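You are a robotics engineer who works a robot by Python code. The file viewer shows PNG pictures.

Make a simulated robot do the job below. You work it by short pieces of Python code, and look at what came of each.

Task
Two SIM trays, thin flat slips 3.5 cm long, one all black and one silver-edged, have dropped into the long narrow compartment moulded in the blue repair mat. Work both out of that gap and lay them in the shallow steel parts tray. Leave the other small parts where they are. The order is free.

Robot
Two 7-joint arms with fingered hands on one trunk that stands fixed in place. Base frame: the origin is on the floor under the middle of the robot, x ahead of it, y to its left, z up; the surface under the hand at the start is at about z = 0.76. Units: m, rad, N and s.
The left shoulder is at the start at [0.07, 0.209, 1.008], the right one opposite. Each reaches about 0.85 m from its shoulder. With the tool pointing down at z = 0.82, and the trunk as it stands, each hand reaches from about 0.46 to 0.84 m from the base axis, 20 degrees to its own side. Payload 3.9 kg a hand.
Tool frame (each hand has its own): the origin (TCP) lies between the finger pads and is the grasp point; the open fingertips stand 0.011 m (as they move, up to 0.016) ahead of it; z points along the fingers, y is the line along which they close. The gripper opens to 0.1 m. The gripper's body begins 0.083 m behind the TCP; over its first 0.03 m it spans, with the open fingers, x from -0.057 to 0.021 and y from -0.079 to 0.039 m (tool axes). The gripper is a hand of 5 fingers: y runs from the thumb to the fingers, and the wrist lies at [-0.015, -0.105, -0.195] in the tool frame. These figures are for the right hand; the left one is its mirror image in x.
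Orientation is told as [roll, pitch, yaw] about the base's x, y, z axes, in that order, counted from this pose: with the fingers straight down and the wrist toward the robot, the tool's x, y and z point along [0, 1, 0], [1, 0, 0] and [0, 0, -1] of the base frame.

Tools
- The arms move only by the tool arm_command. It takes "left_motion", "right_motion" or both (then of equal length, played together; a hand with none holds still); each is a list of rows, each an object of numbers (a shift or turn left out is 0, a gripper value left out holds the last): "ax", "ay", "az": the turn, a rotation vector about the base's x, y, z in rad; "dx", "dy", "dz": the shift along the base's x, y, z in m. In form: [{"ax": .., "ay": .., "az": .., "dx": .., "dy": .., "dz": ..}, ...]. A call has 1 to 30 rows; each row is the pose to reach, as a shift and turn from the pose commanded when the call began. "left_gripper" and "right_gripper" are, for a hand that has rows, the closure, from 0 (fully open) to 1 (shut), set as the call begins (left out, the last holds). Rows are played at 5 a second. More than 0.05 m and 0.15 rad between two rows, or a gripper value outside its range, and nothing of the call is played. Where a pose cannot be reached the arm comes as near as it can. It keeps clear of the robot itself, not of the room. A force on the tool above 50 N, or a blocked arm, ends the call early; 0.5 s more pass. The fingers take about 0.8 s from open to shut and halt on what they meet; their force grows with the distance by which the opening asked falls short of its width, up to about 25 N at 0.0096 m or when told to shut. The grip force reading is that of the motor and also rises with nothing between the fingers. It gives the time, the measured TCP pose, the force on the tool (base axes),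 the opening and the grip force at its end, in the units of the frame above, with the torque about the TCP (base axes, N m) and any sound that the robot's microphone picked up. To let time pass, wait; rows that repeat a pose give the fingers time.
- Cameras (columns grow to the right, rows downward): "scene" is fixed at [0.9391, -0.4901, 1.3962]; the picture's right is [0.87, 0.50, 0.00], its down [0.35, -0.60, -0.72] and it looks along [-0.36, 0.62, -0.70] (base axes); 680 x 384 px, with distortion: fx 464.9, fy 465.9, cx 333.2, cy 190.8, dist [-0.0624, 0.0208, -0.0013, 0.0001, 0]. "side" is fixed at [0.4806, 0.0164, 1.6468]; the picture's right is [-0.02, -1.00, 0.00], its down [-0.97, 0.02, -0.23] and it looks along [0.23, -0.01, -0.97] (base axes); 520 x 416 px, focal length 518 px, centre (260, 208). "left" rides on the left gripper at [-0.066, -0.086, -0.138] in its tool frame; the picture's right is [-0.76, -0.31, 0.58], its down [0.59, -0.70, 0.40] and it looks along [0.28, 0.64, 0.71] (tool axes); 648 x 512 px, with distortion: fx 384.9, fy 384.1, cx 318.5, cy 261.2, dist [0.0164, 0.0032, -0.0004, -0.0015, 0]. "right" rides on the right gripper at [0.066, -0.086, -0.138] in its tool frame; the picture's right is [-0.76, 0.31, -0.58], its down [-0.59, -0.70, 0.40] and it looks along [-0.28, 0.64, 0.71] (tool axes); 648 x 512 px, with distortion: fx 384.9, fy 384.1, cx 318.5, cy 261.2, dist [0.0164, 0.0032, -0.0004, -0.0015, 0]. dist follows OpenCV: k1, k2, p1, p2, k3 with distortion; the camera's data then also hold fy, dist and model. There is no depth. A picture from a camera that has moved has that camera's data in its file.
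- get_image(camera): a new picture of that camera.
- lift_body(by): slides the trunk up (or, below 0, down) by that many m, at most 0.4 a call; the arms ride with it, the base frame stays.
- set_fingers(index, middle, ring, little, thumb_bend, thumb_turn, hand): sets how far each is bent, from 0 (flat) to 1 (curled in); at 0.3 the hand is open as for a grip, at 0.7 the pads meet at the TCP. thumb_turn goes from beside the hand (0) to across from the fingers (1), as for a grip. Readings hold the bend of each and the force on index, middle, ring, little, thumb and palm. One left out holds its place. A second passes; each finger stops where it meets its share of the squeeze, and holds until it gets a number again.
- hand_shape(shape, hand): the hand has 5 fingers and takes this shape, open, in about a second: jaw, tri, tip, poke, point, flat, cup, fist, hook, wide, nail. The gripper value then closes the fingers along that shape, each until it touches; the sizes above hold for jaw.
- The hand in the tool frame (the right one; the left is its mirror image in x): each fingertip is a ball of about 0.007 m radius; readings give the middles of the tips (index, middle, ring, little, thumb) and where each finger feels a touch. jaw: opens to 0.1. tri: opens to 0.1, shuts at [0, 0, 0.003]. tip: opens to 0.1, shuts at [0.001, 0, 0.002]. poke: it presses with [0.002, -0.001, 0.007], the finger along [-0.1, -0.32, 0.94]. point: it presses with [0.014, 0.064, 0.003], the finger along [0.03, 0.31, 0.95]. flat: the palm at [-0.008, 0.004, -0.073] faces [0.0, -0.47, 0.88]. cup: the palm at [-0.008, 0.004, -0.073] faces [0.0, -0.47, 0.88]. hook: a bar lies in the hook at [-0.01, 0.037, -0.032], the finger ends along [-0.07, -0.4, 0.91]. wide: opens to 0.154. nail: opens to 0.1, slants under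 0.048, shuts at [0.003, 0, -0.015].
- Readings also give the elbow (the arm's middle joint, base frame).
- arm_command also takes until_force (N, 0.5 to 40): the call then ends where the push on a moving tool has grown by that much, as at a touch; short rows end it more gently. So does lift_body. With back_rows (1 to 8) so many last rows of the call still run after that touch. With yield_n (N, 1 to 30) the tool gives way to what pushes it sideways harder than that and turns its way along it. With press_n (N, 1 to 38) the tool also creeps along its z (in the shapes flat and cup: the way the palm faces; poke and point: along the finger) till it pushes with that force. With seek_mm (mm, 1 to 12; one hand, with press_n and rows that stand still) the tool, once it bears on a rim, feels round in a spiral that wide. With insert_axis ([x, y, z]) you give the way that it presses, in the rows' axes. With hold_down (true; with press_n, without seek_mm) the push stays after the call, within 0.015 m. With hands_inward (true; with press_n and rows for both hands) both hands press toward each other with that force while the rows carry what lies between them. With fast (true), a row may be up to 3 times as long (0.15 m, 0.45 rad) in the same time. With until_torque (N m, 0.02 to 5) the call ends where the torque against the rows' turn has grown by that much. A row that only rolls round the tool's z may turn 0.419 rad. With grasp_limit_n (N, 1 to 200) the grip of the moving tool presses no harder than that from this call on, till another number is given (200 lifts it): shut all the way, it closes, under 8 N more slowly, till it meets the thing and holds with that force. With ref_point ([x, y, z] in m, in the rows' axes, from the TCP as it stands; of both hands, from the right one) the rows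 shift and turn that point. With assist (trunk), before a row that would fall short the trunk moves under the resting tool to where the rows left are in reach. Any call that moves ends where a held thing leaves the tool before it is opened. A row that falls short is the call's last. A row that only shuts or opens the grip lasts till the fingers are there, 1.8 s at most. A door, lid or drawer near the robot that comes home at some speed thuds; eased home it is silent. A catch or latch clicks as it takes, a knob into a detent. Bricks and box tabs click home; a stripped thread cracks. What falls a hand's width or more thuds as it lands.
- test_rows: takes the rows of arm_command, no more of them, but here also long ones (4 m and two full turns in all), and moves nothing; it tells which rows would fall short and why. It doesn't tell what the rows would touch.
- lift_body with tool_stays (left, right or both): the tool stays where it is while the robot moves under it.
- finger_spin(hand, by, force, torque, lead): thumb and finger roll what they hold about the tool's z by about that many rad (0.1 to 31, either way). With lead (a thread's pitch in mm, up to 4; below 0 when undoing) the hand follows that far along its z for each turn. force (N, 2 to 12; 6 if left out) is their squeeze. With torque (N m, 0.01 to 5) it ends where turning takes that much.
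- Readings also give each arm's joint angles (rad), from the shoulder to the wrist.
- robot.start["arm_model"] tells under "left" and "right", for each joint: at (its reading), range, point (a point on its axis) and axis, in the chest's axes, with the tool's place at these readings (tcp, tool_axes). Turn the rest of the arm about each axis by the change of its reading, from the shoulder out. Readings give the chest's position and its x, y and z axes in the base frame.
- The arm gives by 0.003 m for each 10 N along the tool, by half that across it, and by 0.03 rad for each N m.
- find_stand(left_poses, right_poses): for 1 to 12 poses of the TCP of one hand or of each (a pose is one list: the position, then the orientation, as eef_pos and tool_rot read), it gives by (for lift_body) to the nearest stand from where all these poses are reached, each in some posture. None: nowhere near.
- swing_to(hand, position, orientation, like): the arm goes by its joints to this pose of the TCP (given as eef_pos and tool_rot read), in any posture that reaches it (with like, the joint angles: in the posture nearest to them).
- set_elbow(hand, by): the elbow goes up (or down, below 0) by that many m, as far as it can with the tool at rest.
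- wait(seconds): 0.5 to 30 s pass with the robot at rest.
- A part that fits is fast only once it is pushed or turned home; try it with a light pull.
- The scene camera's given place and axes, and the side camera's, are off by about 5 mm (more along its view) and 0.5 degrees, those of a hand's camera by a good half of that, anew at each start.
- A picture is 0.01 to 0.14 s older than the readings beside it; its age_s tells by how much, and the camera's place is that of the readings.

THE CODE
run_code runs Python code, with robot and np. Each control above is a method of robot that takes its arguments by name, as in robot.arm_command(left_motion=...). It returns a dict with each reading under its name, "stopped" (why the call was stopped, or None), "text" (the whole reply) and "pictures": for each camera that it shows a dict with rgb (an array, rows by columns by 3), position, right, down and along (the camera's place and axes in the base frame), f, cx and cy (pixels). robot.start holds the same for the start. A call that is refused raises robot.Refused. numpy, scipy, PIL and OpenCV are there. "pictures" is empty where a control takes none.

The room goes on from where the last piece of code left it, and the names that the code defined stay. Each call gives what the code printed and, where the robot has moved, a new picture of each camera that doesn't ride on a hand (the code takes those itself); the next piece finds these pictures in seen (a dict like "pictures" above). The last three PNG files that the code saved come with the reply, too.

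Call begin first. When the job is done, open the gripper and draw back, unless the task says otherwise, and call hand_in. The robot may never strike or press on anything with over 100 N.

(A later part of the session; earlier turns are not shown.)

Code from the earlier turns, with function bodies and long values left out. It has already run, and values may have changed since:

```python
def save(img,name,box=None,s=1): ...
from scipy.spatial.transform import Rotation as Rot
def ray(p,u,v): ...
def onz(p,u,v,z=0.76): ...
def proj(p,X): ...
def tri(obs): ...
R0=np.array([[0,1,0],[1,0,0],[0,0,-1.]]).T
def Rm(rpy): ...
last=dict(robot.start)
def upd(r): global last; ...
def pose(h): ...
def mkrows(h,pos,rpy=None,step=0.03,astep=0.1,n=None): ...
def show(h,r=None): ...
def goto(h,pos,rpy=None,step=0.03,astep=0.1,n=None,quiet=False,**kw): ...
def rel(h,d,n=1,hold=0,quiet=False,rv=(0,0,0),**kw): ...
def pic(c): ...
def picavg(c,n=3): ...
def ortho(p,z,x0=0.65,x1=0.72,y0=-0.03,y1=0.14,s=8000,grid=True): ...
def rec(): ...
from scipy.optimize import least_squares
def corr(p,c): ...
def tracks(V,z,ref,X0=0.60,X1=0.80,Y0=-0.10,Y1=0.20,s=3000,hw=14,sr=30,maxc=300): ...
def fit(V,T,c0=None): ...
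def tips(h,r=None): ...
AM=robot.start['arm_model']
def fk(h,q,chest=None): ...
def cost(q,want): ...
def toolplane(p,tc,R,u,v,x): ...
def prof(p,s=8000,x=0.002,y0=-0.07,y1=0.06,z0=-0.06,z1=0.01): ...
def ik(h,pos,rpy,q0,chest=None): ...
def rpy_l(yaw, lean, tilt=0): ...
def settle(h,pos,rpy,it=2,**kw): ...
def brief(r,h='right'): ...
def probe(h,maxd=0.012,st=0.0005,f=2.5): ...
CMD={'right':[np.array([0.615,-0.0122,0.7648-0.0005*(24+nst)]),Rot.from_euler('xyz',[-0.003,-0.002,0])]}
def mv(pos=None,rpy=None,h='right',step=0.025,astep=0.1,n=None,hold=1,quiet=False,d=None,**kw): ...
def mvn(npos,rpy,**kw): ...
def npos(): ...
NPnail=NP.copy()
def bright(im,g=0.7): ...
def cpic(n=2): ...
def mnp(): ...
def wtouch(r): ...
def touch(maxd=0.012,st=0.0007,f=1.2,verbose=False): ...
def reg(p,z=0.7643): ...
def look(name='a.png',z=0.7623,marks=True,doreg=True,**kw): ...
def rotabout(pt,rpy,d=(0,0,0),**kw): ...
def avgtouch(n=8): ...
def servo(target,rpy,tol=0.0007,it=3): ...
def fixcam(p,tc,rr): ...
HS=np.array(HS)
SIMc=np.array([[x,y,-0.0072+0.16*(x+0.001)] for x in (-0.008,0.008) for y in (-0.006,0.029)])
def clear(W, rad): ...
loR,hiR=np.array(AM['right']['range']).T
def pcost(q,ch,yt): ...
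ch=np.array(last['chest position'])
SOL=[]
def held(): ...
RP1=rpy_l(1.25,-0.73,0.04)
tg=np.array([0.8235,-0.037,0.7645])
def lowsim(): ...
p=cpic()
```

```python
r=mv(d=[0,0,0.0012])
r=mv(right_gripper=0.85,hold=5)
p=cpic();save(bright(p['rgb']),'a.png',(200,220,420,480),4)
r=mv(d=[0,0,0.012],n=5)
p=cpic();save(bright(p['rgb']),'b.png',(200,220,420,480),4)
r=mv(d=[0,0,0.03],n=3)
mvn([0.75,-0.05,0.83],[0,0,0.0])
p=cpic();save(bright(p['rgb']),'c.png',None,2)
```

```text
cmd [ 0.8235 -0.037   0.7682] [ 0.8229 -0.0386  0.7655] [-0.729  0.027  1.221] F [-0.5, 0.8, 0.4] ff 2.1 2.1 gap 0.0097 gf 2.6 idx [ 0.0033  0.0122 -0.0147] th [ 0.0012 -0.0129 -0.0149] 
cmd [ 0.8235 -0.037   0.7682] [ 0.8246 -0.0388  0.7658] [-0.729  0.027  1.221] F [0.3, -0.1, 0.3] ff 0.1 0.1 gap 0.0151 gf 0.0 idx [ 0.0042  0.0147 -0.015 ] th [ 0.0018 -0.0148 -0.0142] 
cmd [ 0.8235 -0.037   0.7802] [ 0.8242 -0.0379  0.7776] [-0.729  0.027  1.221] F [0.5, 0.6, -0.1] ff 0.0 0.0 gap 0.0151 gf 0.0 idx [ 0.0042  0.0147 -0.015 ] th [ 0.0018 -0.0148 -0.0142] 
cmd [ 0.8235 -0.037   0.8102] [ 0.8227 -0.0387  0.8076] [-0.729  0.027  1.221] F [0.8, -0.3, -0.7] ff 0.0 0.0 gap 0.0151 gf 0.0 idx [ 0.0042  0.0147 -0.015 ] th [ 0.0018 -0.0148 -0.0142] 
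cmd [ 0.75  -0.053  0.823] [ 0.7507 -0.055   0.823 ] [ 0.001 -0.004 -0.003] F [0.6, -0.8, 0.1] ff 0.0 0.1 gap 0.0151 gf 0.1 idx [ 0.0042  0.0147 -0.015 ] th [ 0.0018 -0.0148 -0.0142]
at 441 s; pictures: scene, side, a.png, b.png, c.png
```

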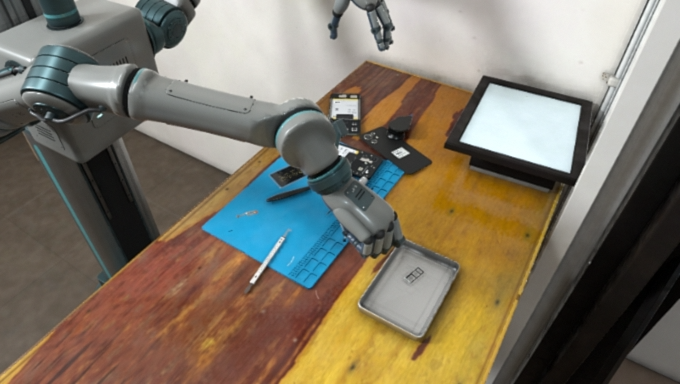

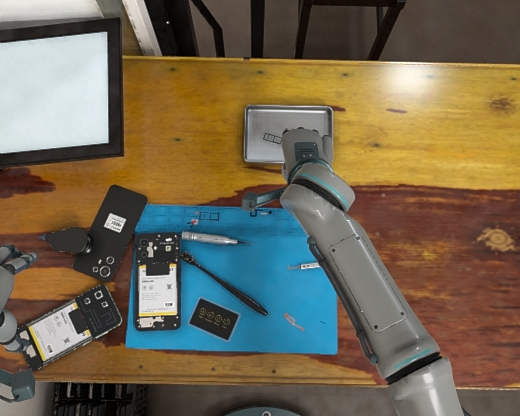

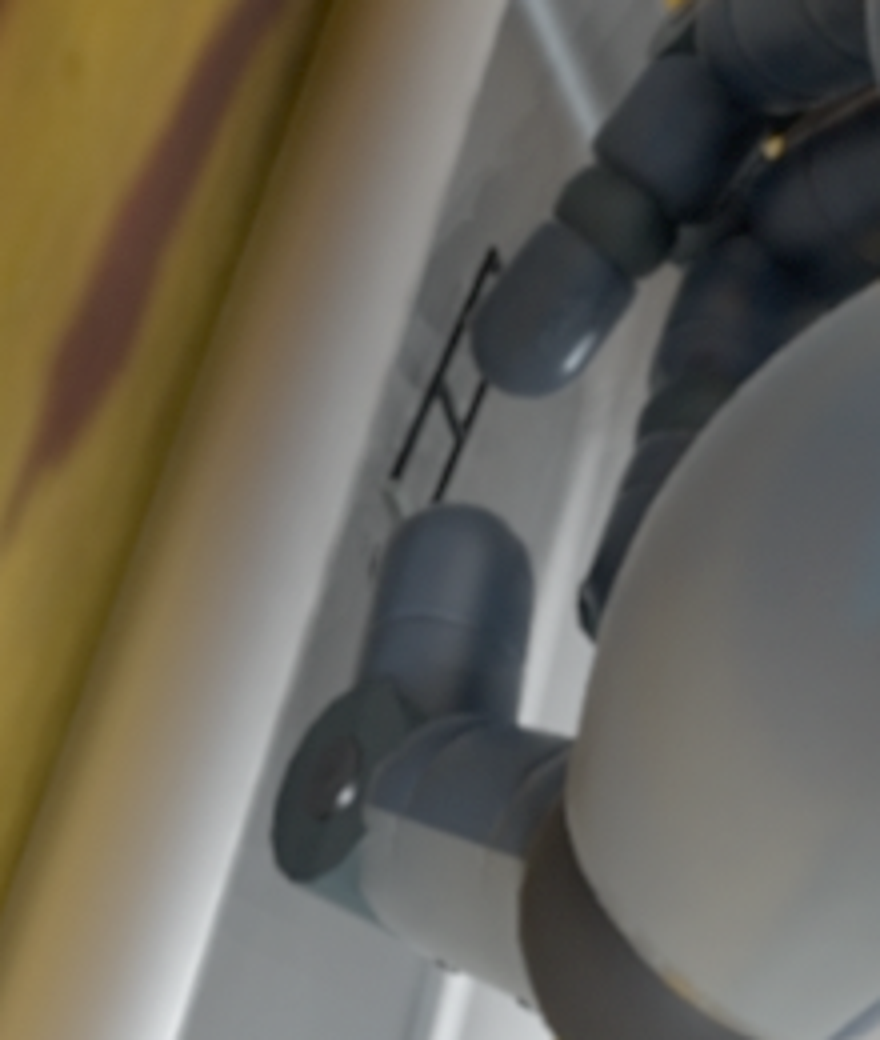

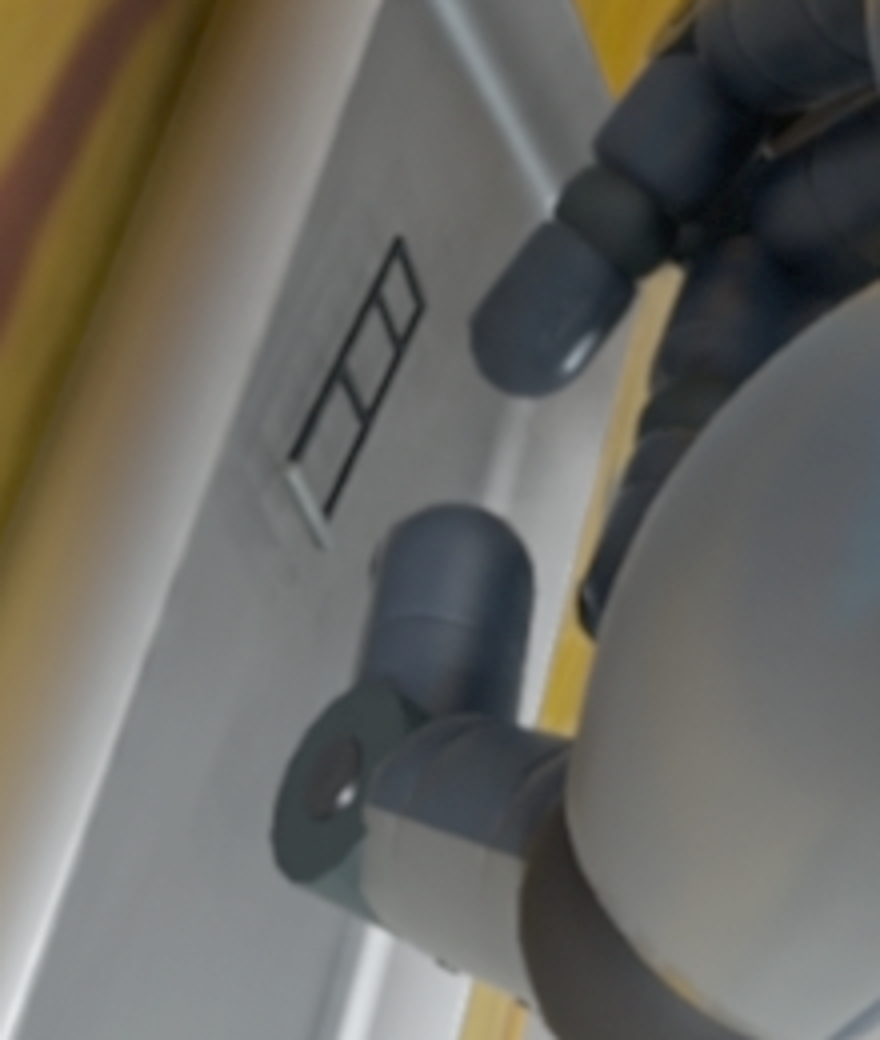

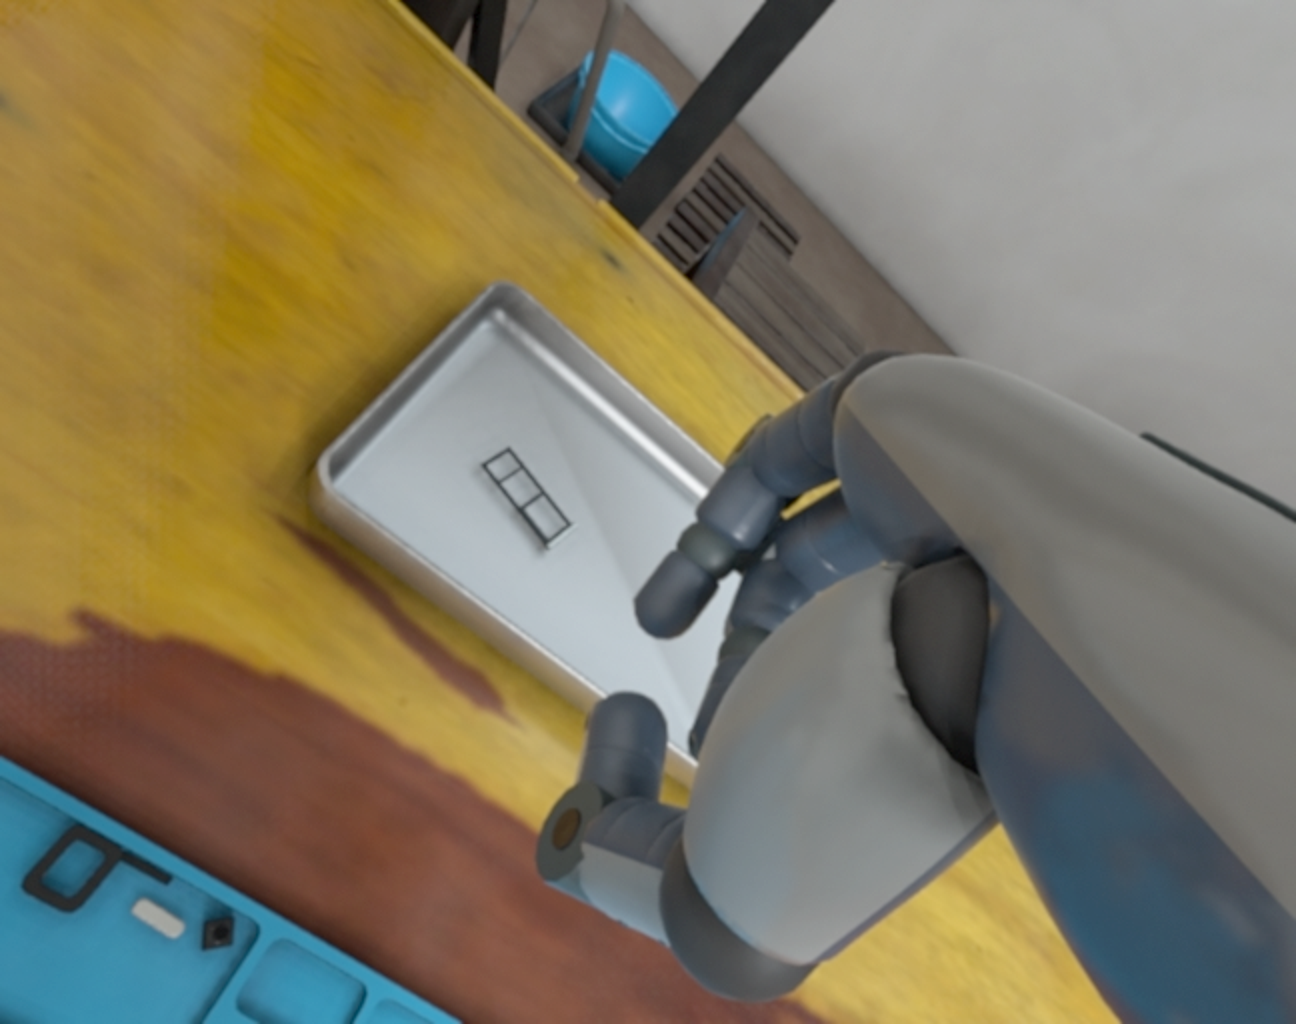

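```python
mvn([0.684,0.04,0.82],[0,0,0.2],quiet=True);p=look('a.png')
r=upd(robot.hand_shape(shape='poke',hand='right'))
NP=np.array([-0.0018,0.0045,0.007]);RP=[0.42,0,0]
mvn([0.6855,0.092,0.785],RP);mvn([0.6855,0.092,0.7675],RP)
servo([0.6865,0.0915,0],RP)
r=touch(verbose=True,f=0.4,st=0.0005)
p=look('b.png')
```

```text
reg [0.0006 0.0006 0.    ] 0.77 true np [0.6849 0.0381 0.8172]
cmd [0.681  0.0908 0.7921] [0.6813 0.0893 0.7898] [ 0.423  0.004 -0.003] F [0.0, 0.2, 0.2] ff 0.0 0.0 gap 0.0 gf 0.1 idx [ 0.0021  0.002  -0.0006] th [ 0.0068 -0.0028 -0.0396] 
cmd [0.681  0.0908 0.7746] [0.6807 0.0891 0.7741] [ 0.423  0.004 -0.002] F [-0.7, 0.0, 0.1] ff 0.0 0.0 gap 0.0 gf 0.1 idx [ 0.0021  0.002  -0.0006] th [ 0.0068 -0.0028 -0.0396] 
  servo [0.6852 0.0887 0.767 ] 0.53
  servo [0.6877 0.0908 0.7653] 0.52
  servo [0.6858 0.0919 0.7656] 0.52
[0.6851 0.0929 0.7649] [0.0, 0.1, 0.1, 0.0, 0.0, 0.0]
[0.6845 0.0937 0.7633] [0.1, 0.0, 0.1, 0.0, 0.0, 0.0]
[0.6844 0.0937 0.7632] [0.0, 0.0, 0.1, 0.0, 0.0, 0.0]
[0.6855 0.0929 0.7639] [0.0, 0.0, 0.0, 0.0, 0.0, 0.0]
[0.6855 0.093  0.764 ] [0.0, 0.1, 0.1, 0.0, 0.0, 0.1]
[0.6849 0.0937 0.7631] [0.0, 0.0, 0.0, 0.0, 0.1, 0.0]
[0.6865 0.0927 0.7615] [0.7, 0.0, 0.0, 0.0, 0.0, 0.0]
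cmd np [0.6861 0.0944 0.764 ] meas np [0.6865 0.0927 0.7615] rot [0.423, 0.002, -0.002] ff [0.7, 0.0, 0.0, 0.0, 0.0, 0.0] F [0.1, 0.2, 0.3] gap 0.0
  touch [(0, array([-0.0017,  0.0034,  0.0074]), array([0.6854, 0.093 , 0.7611]))]
reg [ 0.0009 -0.0009  0.    ] 0.51 true np [0.6874 0.0918 0.7615]
at 452 s; pictures: scene, side, a.png, b.png
```

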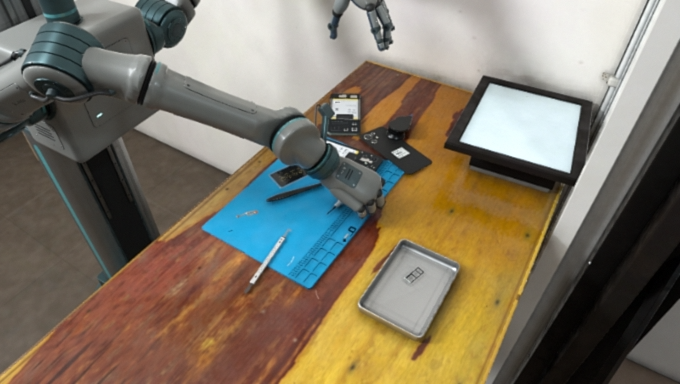

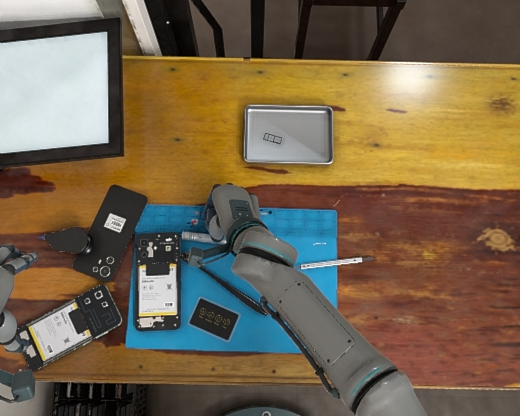

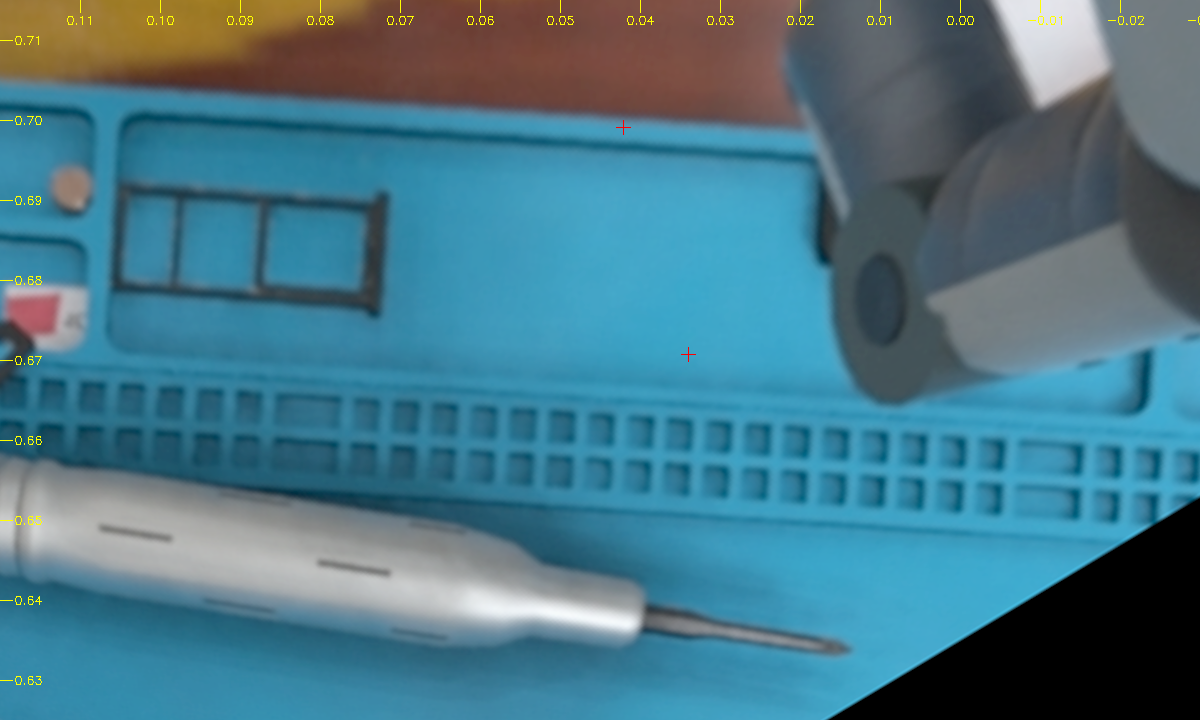

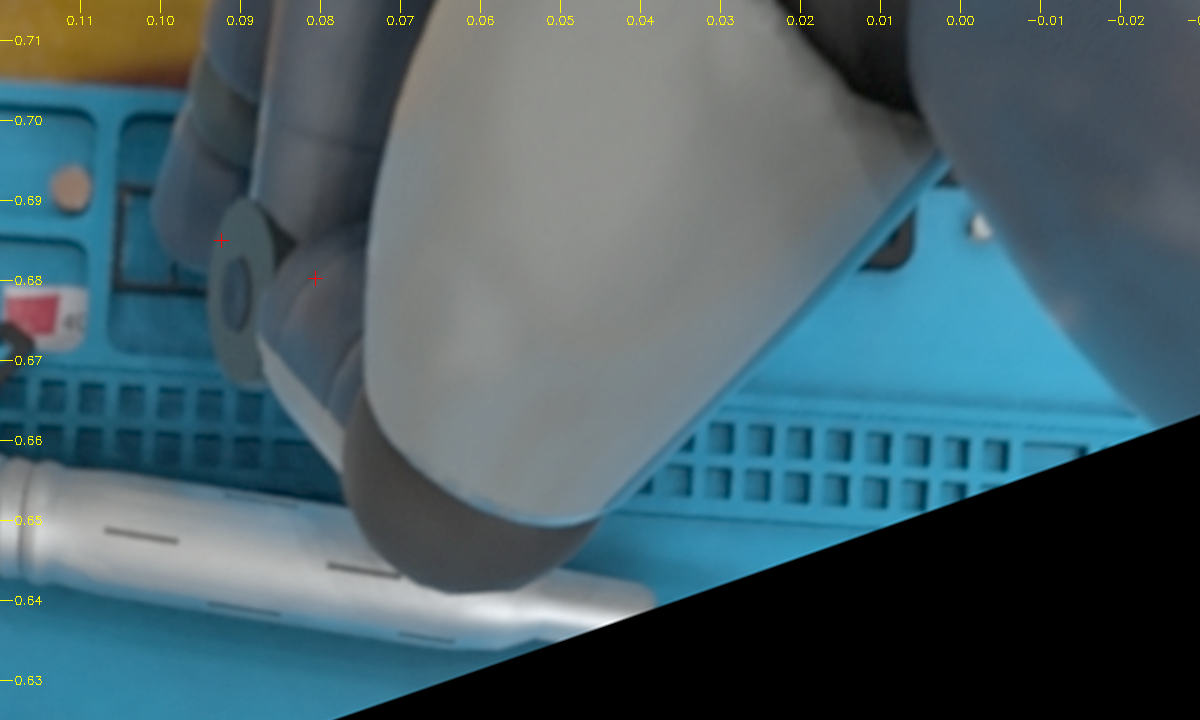

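```python
CMD['right'][0]=CMD['right'][0]-[0,0.0015,0.0022]
r=mv(d=[-0.0005,-0.014,-0.0002],n=8);print(mnp(),wtouch(r))
p=look('a.png')
r=mv(d=[-0.0005,-0.012,0],n=8);print(mnp(),wtouch(r))
p=look('b.png')
```

```text
cmd [0.6811 0.0777 0.7687] [0.6815 0.0782 0.7693] [ 0.423  0.004 -0.002] F [-0.4, 1.5, 0.5] ff 0.8 0.1 gap 0.0 gf 0.0 idx [ 0.0021  0.002  -0.0006] th [ 0.0068 -0.0028 -0.0396] 
[0.686  0.0794 0.7622] [(0, array([-0.0028,  0.0039,  0.0074]), array([0.6854, 0.0787, 0.7614]))]
reg [ 0.0006 -0.0011  0.    ] 0.63 true np [0.6866 0.0783 0.7622]
cmd [0.6806 0.0657 0.7687] [0.6814 0.0665 0.7695] [ 0.423  0.002 -0.002] F [-0.4, 1.1, 2.5] ff 2.3 0.0 gap 0.0 gf 0.0 idx [ 0.0021  0.002  -0.0006] th [ 0.0068 -0.0028 -0.0396] 
[0.6859 0.0677 0.7624] [(0, array([-0.0026,  0.0037,  0.0067]), array([0.6851, 0.0669, 0.7623]))]
reg [ 0.0003 -0.0001  0.    ] 0.72 true np [0.6861 0.0676 0.7624]
at 456 s; pictures: scene, side, a.png, b.png
```

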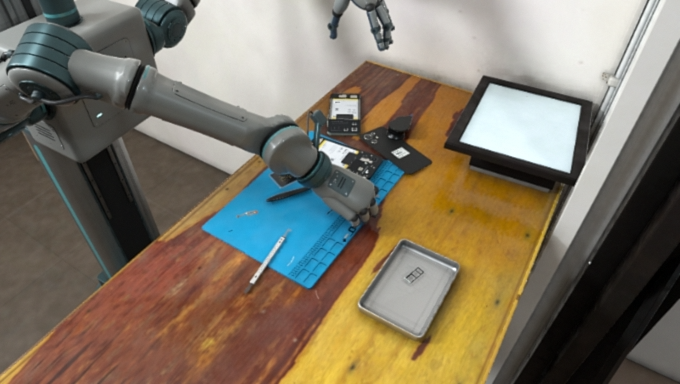

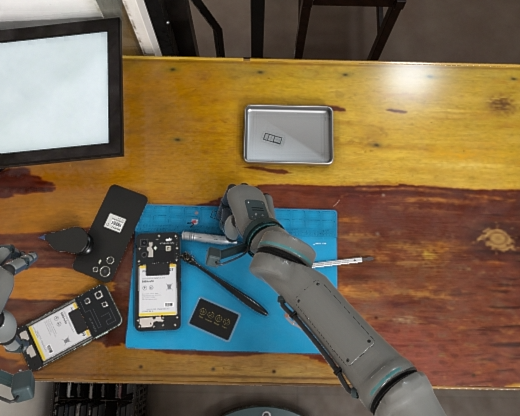

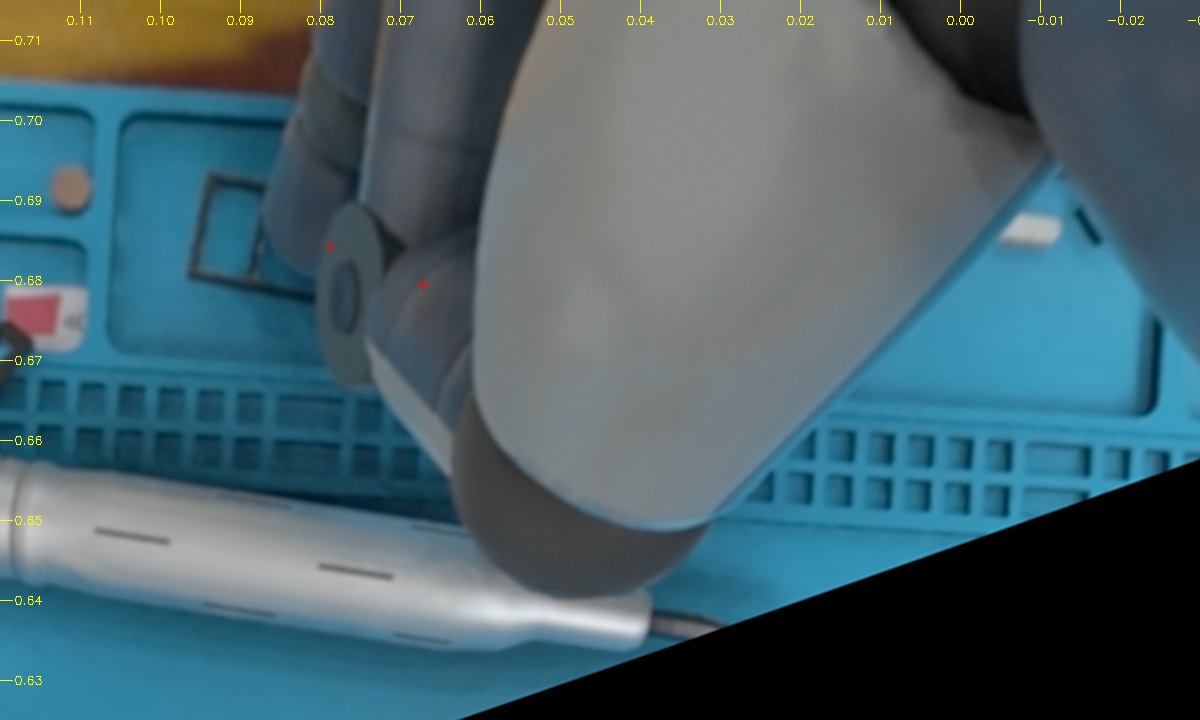

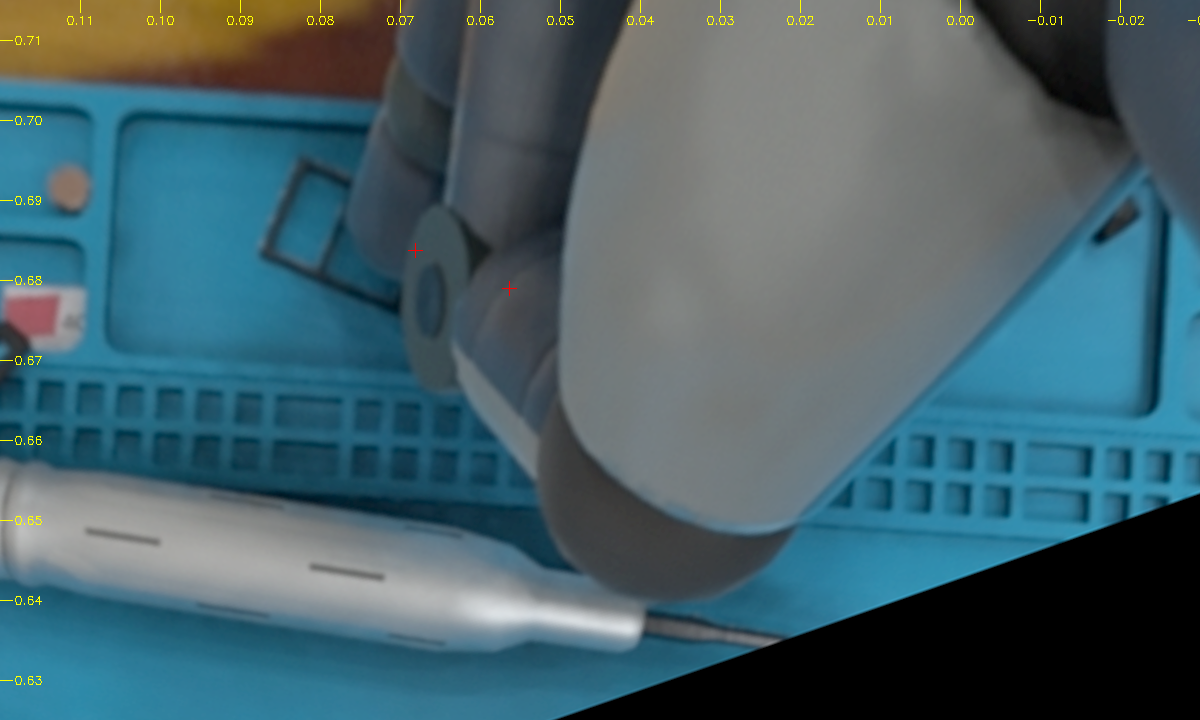

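```python
r=mv(d=[-0.0035,0.002,0.0002],n=3);print(mnp(),wtouch(r))
p=look('a.png')
r=mv(d=[0.0005,-0.010,0],n=8);print(mnp(),wtouch(r))
p=look('b.png')
```

```text
cmd [0.6771 0.0677 0.7689] [0.6762 0.0681 0.77  ] [ 0.423  0.002 -0.003] F [1.2, 0.2, 1.4] ff 1.7 0.1 gap 0.0 gf 0.2 idx [0.0032 0.0033 0.0005] th [ 0.0068 -0.0028 -0.0396] 
[0.6807 0.0693 0.7629] [(0, array([-0.0035,  0.0056,  0.0068]), array([0.6818, 0.0677, 0.7624]))]
reg [ 0.0015 -0.0011  0.    ] 0.71 true np [0.6822 0.0682 0.7629]
cmd [0.6776 0.0577 0.7689] [0.6775 0.0566 0.7692] [ 0.423  0.002 -0.002] F [0.1, 0.8, 1.7] ff 2.3 0.0 gap 0.0 gf 0.0 idx [0.0029 0.0022 0.0006] th [ 0.0068 -0.0028 -0.0396] 
[0.682  0.0578 0.7621] [(0, array([-0.0038,  0.0045,  0.0072]), array([0.682 , 0.0561, 0.7611]))]
reg [0.0018 0.0009 0.    ] 0.78 true np [0.6837 0.0587 0.7621]
at 459 s; pictures: scene, side, a.png, b.png
```

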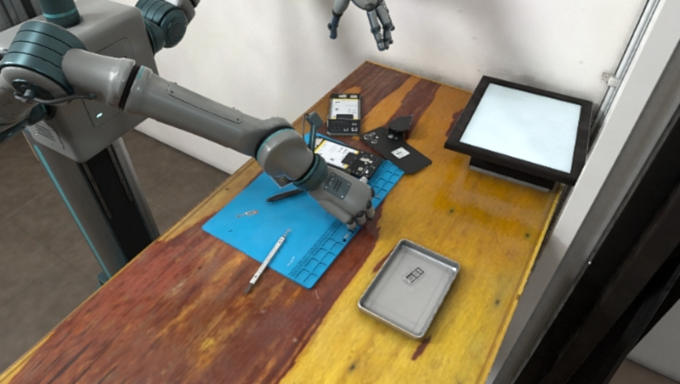

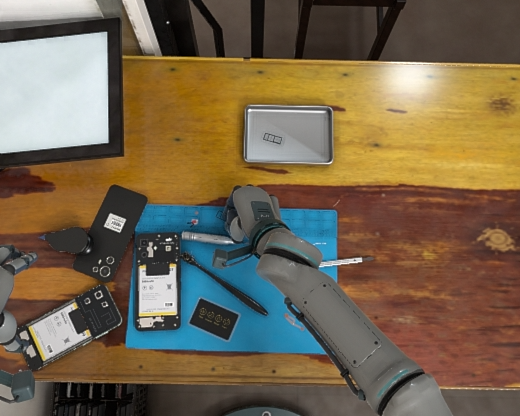

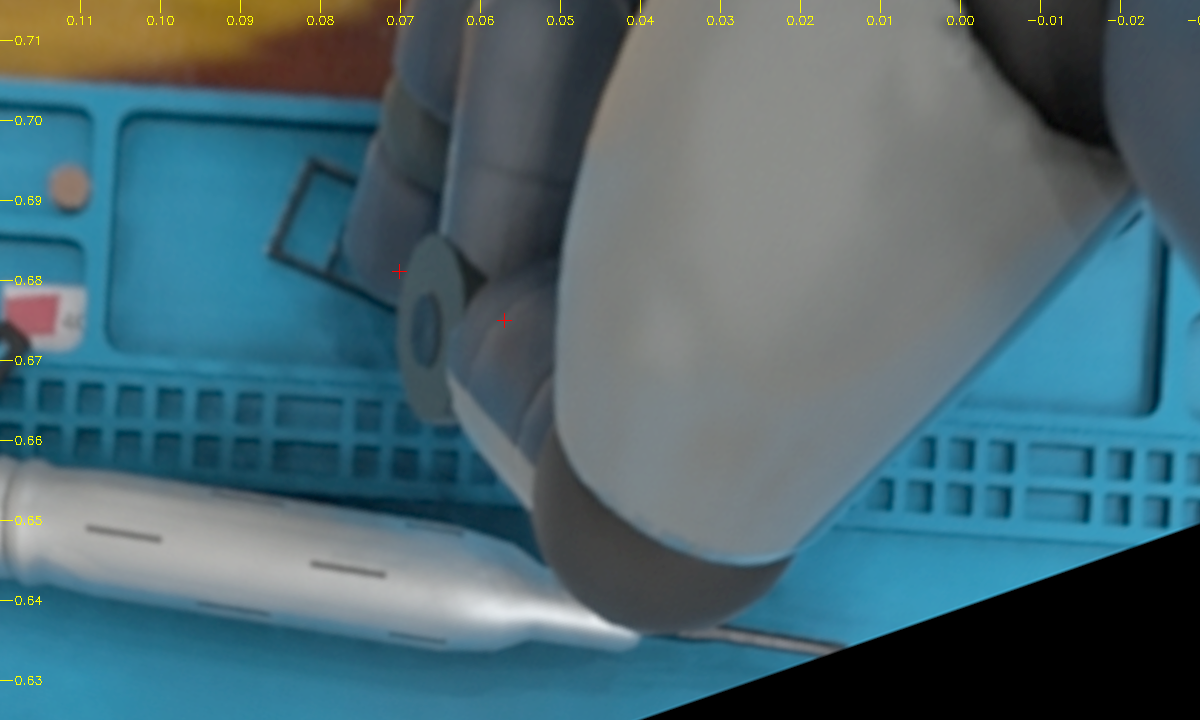

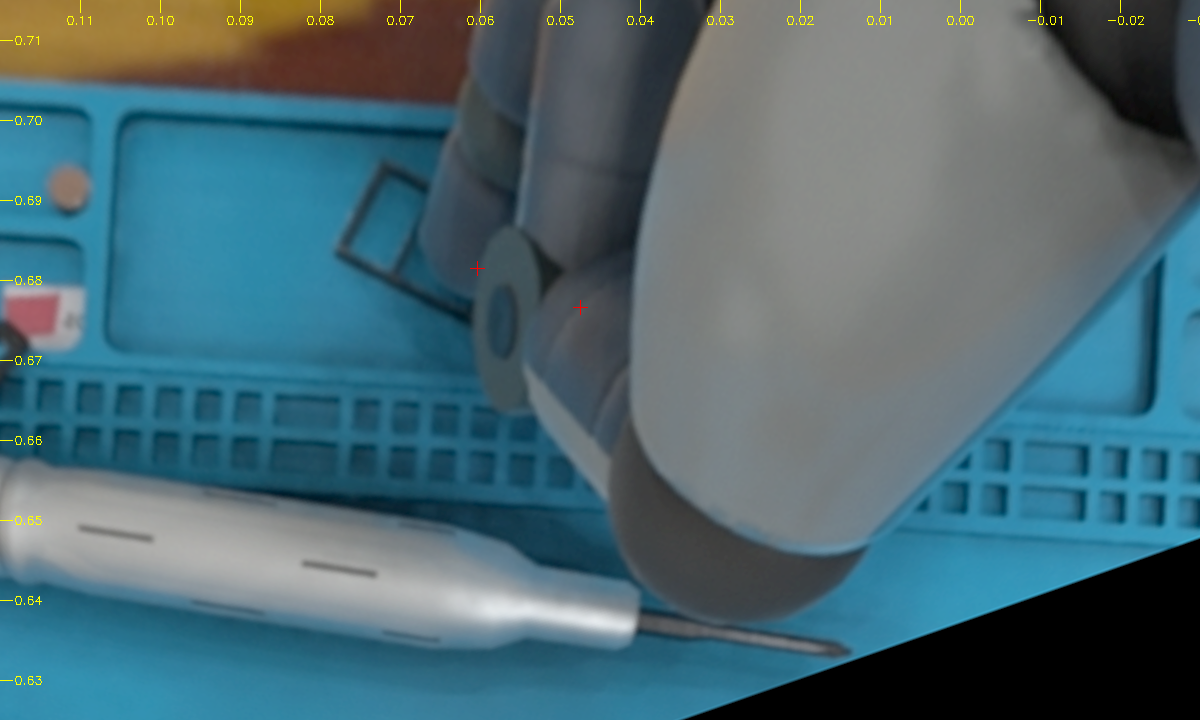

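```python
r=mv(d=[-0.004,0.0035,0.0002],n=3);print(mnp(),wtouch(r))
r=mv(d=[0.0,-0.012,0],n=8);print(mnp(),wtouch(r))
p=look('a.png')
mv(d=[0,0.001,0.008],n=2,quiet=True)
mvn([0.684,0.0,0.80],[0,0,0.3],quiet=True);p=look('b.png')
```

```text
cmd [0.6736 0.0612 0.7691] [0.6746 0.0609 0.7695] [ 0.421  0.002 -0.002] F [2.3, -0.4, 1.1] ff 1.9 0.0 gap 0.0 gf 0.0 idx [ 0.0026  0.0023 -0.0006] th [ 0.0068 -0.0028 -0.0396] 
[0.6791 0.0621 0.7624] [(0, array([-0.003 ,  0.0048,  0.0074]), array([0.6794, 0.0612, 0.7615]))]
cmd [0.6736 0.0492 0.7691] [0.6732 0.0486 0.7693] [ 0.423  0.002 -0.002] F [-0.5, 0.8, 0.1] ff 0.0 0.0 gap 0.0 gf 0.0 idx [ 0.0026  0.0023 -0.0006] th [ 0.0068 -0.0028 -0.0396] 
[0.6777 0.0498 0.7622] []
reg [ 0.0011 -0.0005  0.    ] 0.81 true np [0.6788 0.0493 0.7622]
reg [-0.0008  0.0001  0.    ] 0.81 true np [ 0.6842 -0.0004  0.8001]
at 465 s; pictures: scene, side, a.png, b.png
```

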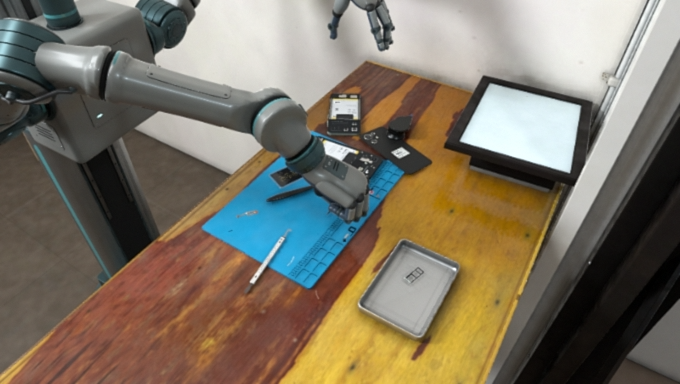

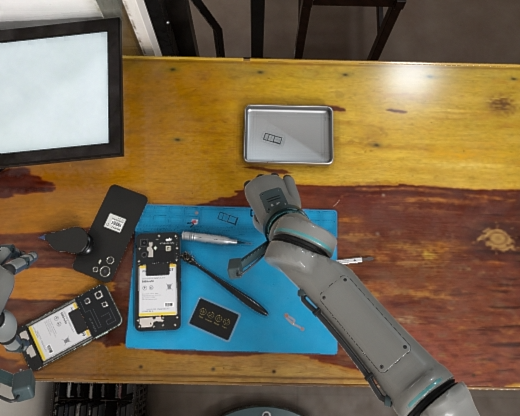

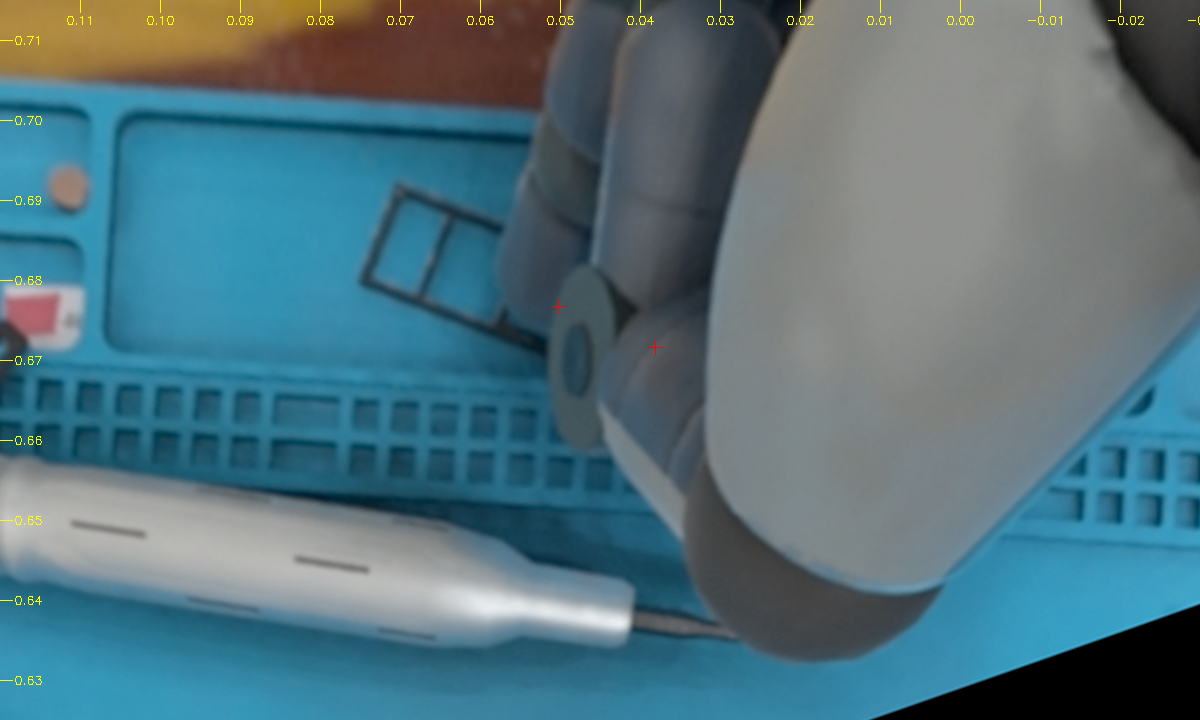

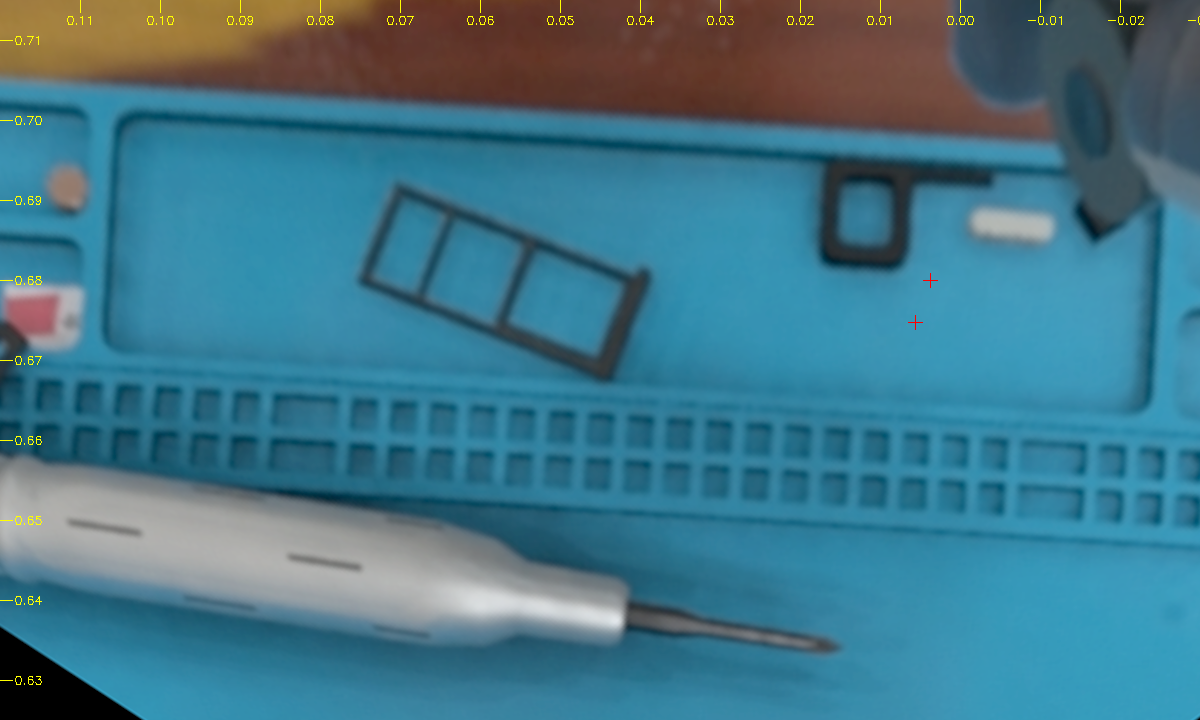

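```python
mvn([0.678,0.0485,0.78],RP,quiet=True);mvn([0.678,0.0485,0.7655],RP,quiet=True)
servo([0.679,0.0482,0],RP)
r=touch(f=0.4,st=0.0005)
r=mv(d=[0.0075,-0.001,-0.0001],n=8);print(mnp(),wtouch(r))
p=look('a.png')
mv(d=[-0.001,0.0,0.008],n=2,quiet=True)
mvn([0.684,0.0,0.80],[0,0,0.3],quiet=True);p=look('b.png')
```

```text
servo [0.6794 0.0468 0.765 ] 0.81
  servo [0.6793 0.0489 0.7644] 0.81
  servo [0.6778 0.048  0.7649] 0.81
cmd np [0.6784 0.0493 0.762 ] meas np [0.6789 0.0489 0.7621] rot [0.419, -0.006, -0.005] ff [0.7, 0.0, 0.0, 0.0, 0.0, 0.0] F [0.2, -0.5, 1.4] gap 0.0
  touch [(0, array([-0.0027,  0.0038,  0.0076]), array([0.6783, 0.0483, 0.7612]))]
cmd [0.6814 0.0471 0.769 ] [0.6818 0.0465 0.7691] [ 0.419 -0.006 -0.005] F [-0.4, 0.6, 1.4] ff 0.8 0.0 gap 0.0 gf 0.0 idx [ 0.0028  0.0014 -0.0004] th [ 0.0068 -0.0028 -0.0396] 
[0.6863 0.0477 0.762 ] [(0, array([-0.0024,  0.0038,  0.0078]), array([0.6857, 0.0475, 0.761 ]))]
reg [0.0005 0.0005 0.    ] 0.83 true np [0.6868 0.0482 0.762 ]
reg [0.0005 0.0004 0.    ] 0.81 true np [ 0.6843 -0.0004  0.7993]
at 477 s; pictures: scene, side, a.png, b.png
```

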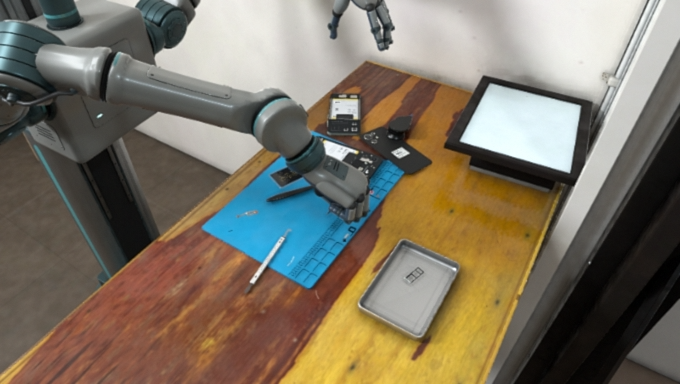

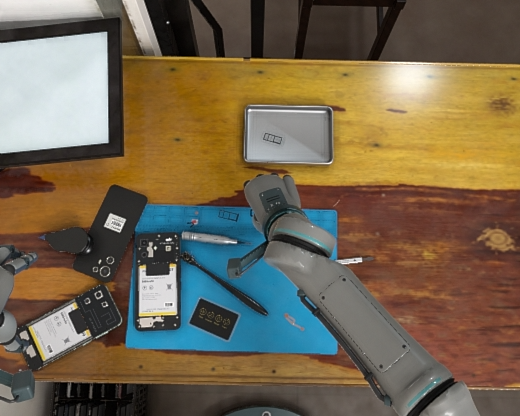

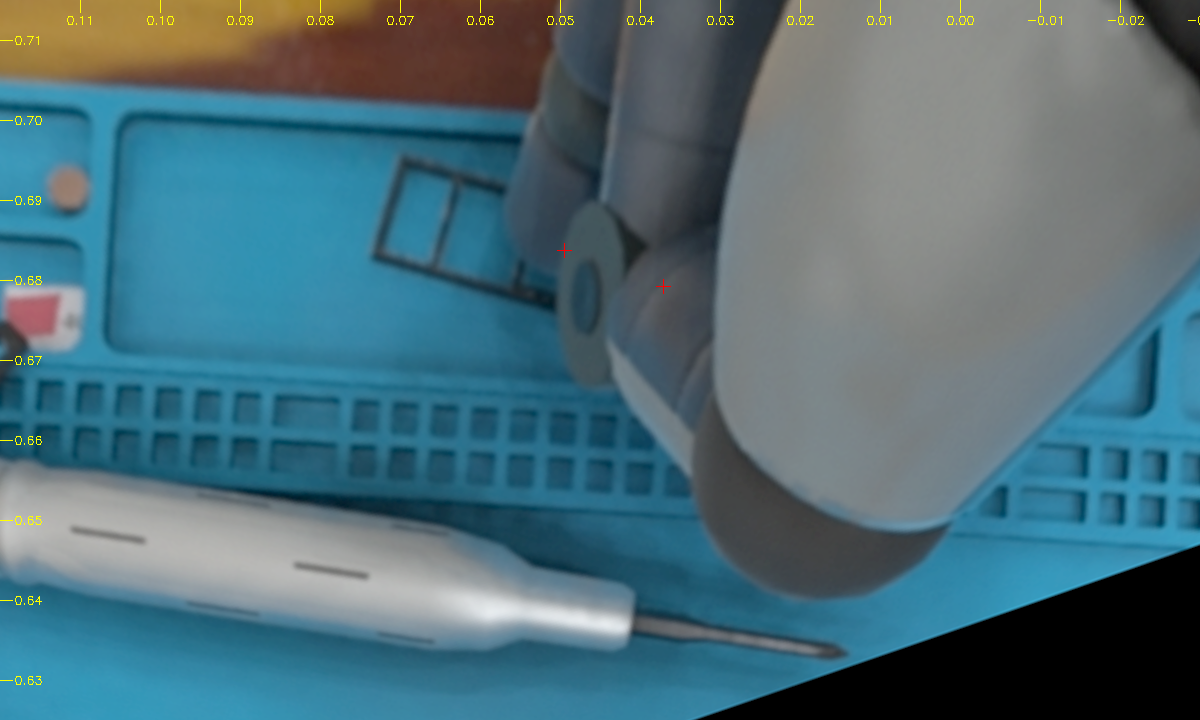

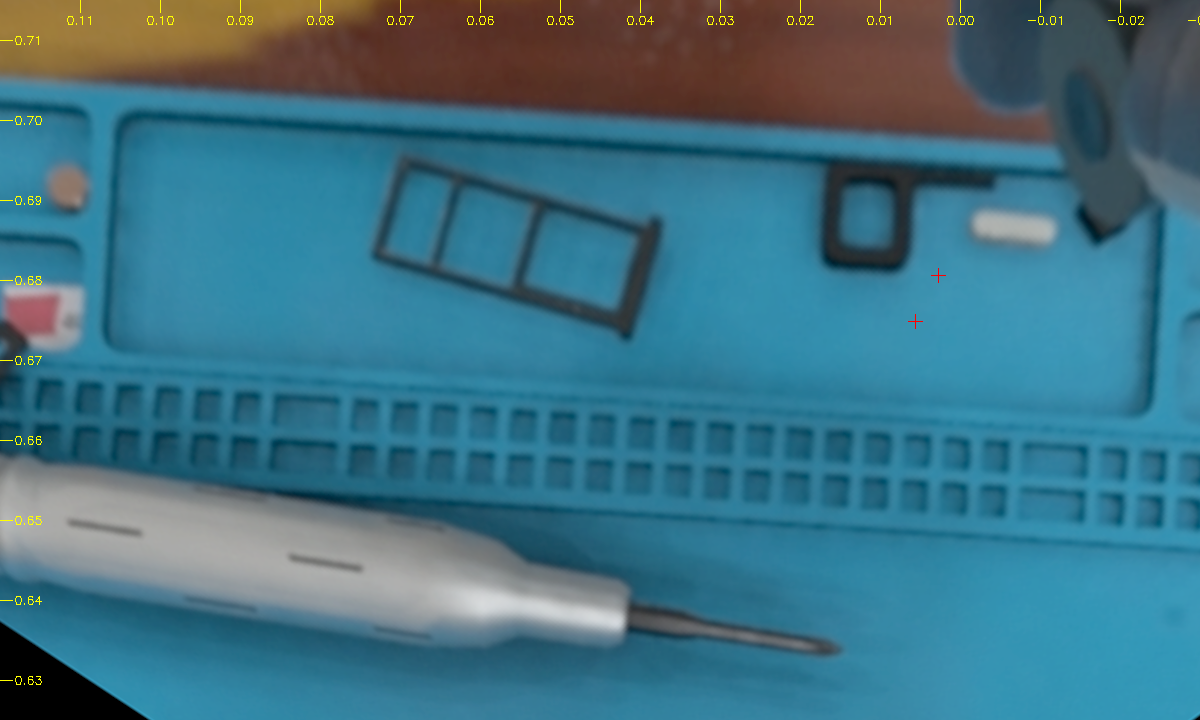

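```python
mvn([0.686,0.058,0.78],RP,quiet=True);mvn([0.686,0.058,0.7655],RP,quiet=True)
servo([0.6865,0.0578,0],RP)
r=touch(f=0.4,st=0.0005)
r=mv(d=[-0.0005,-0.0085,-0.0002],n=8);print(mnp(),wtouch(r))
mv(d=[0,0.001,0.008],n=2,quiet=True)
mvn([0.684,0.02,0.81],[0,0,0.3],quiet=True)
r=upd(robot.hand_shape(shape='nail',hand='right'));NP=NPnail.copy()
mv(right_gripper=0.865,hold=5,quiet=True)
mvn([0.684,0.0,0.80],[0,0,0.5],quiet=True);p=look('b.png')
```

```text
servo [0.6872 0.0573 0.7654] 0.79
  servo [0.6865 0.058  0.7651] 0.79
cmd np [0.6855 0.0584 0.762 ] meas np [0.6852 0.0583 0.7614] rot [0.421, -0.004, -0.005] ff [1.1, 0.0, 0.0, 0.0, 0.1, 0.1] F [-0.4, 0.1, 0.4] gap 0.0
  touch [(0, array([-0.0032,  0.0038,  0.0068]), array([0.6845, 0.0569, 0.761 ]))]
cmd [0.6805 0.0487 0.7689] [0.6802 0.0491 0.7691] [ 0.421 -0.004 -0.005] F [0.7, 0.6, 1.0] ff 0.0 0.1 gap 0.0 gf 0.1 idx [ 0.0023  0.0018 -0.0004] th [ 0.0068 -0.0028 -0.0396] 
[0.6847 0.0503 0.762 ] []
reg [0. 0. 0.] 0.82 true np [ 0.6842 -0.0014  0.8002]
at 493 s; pictures: scene, side, b.png
```

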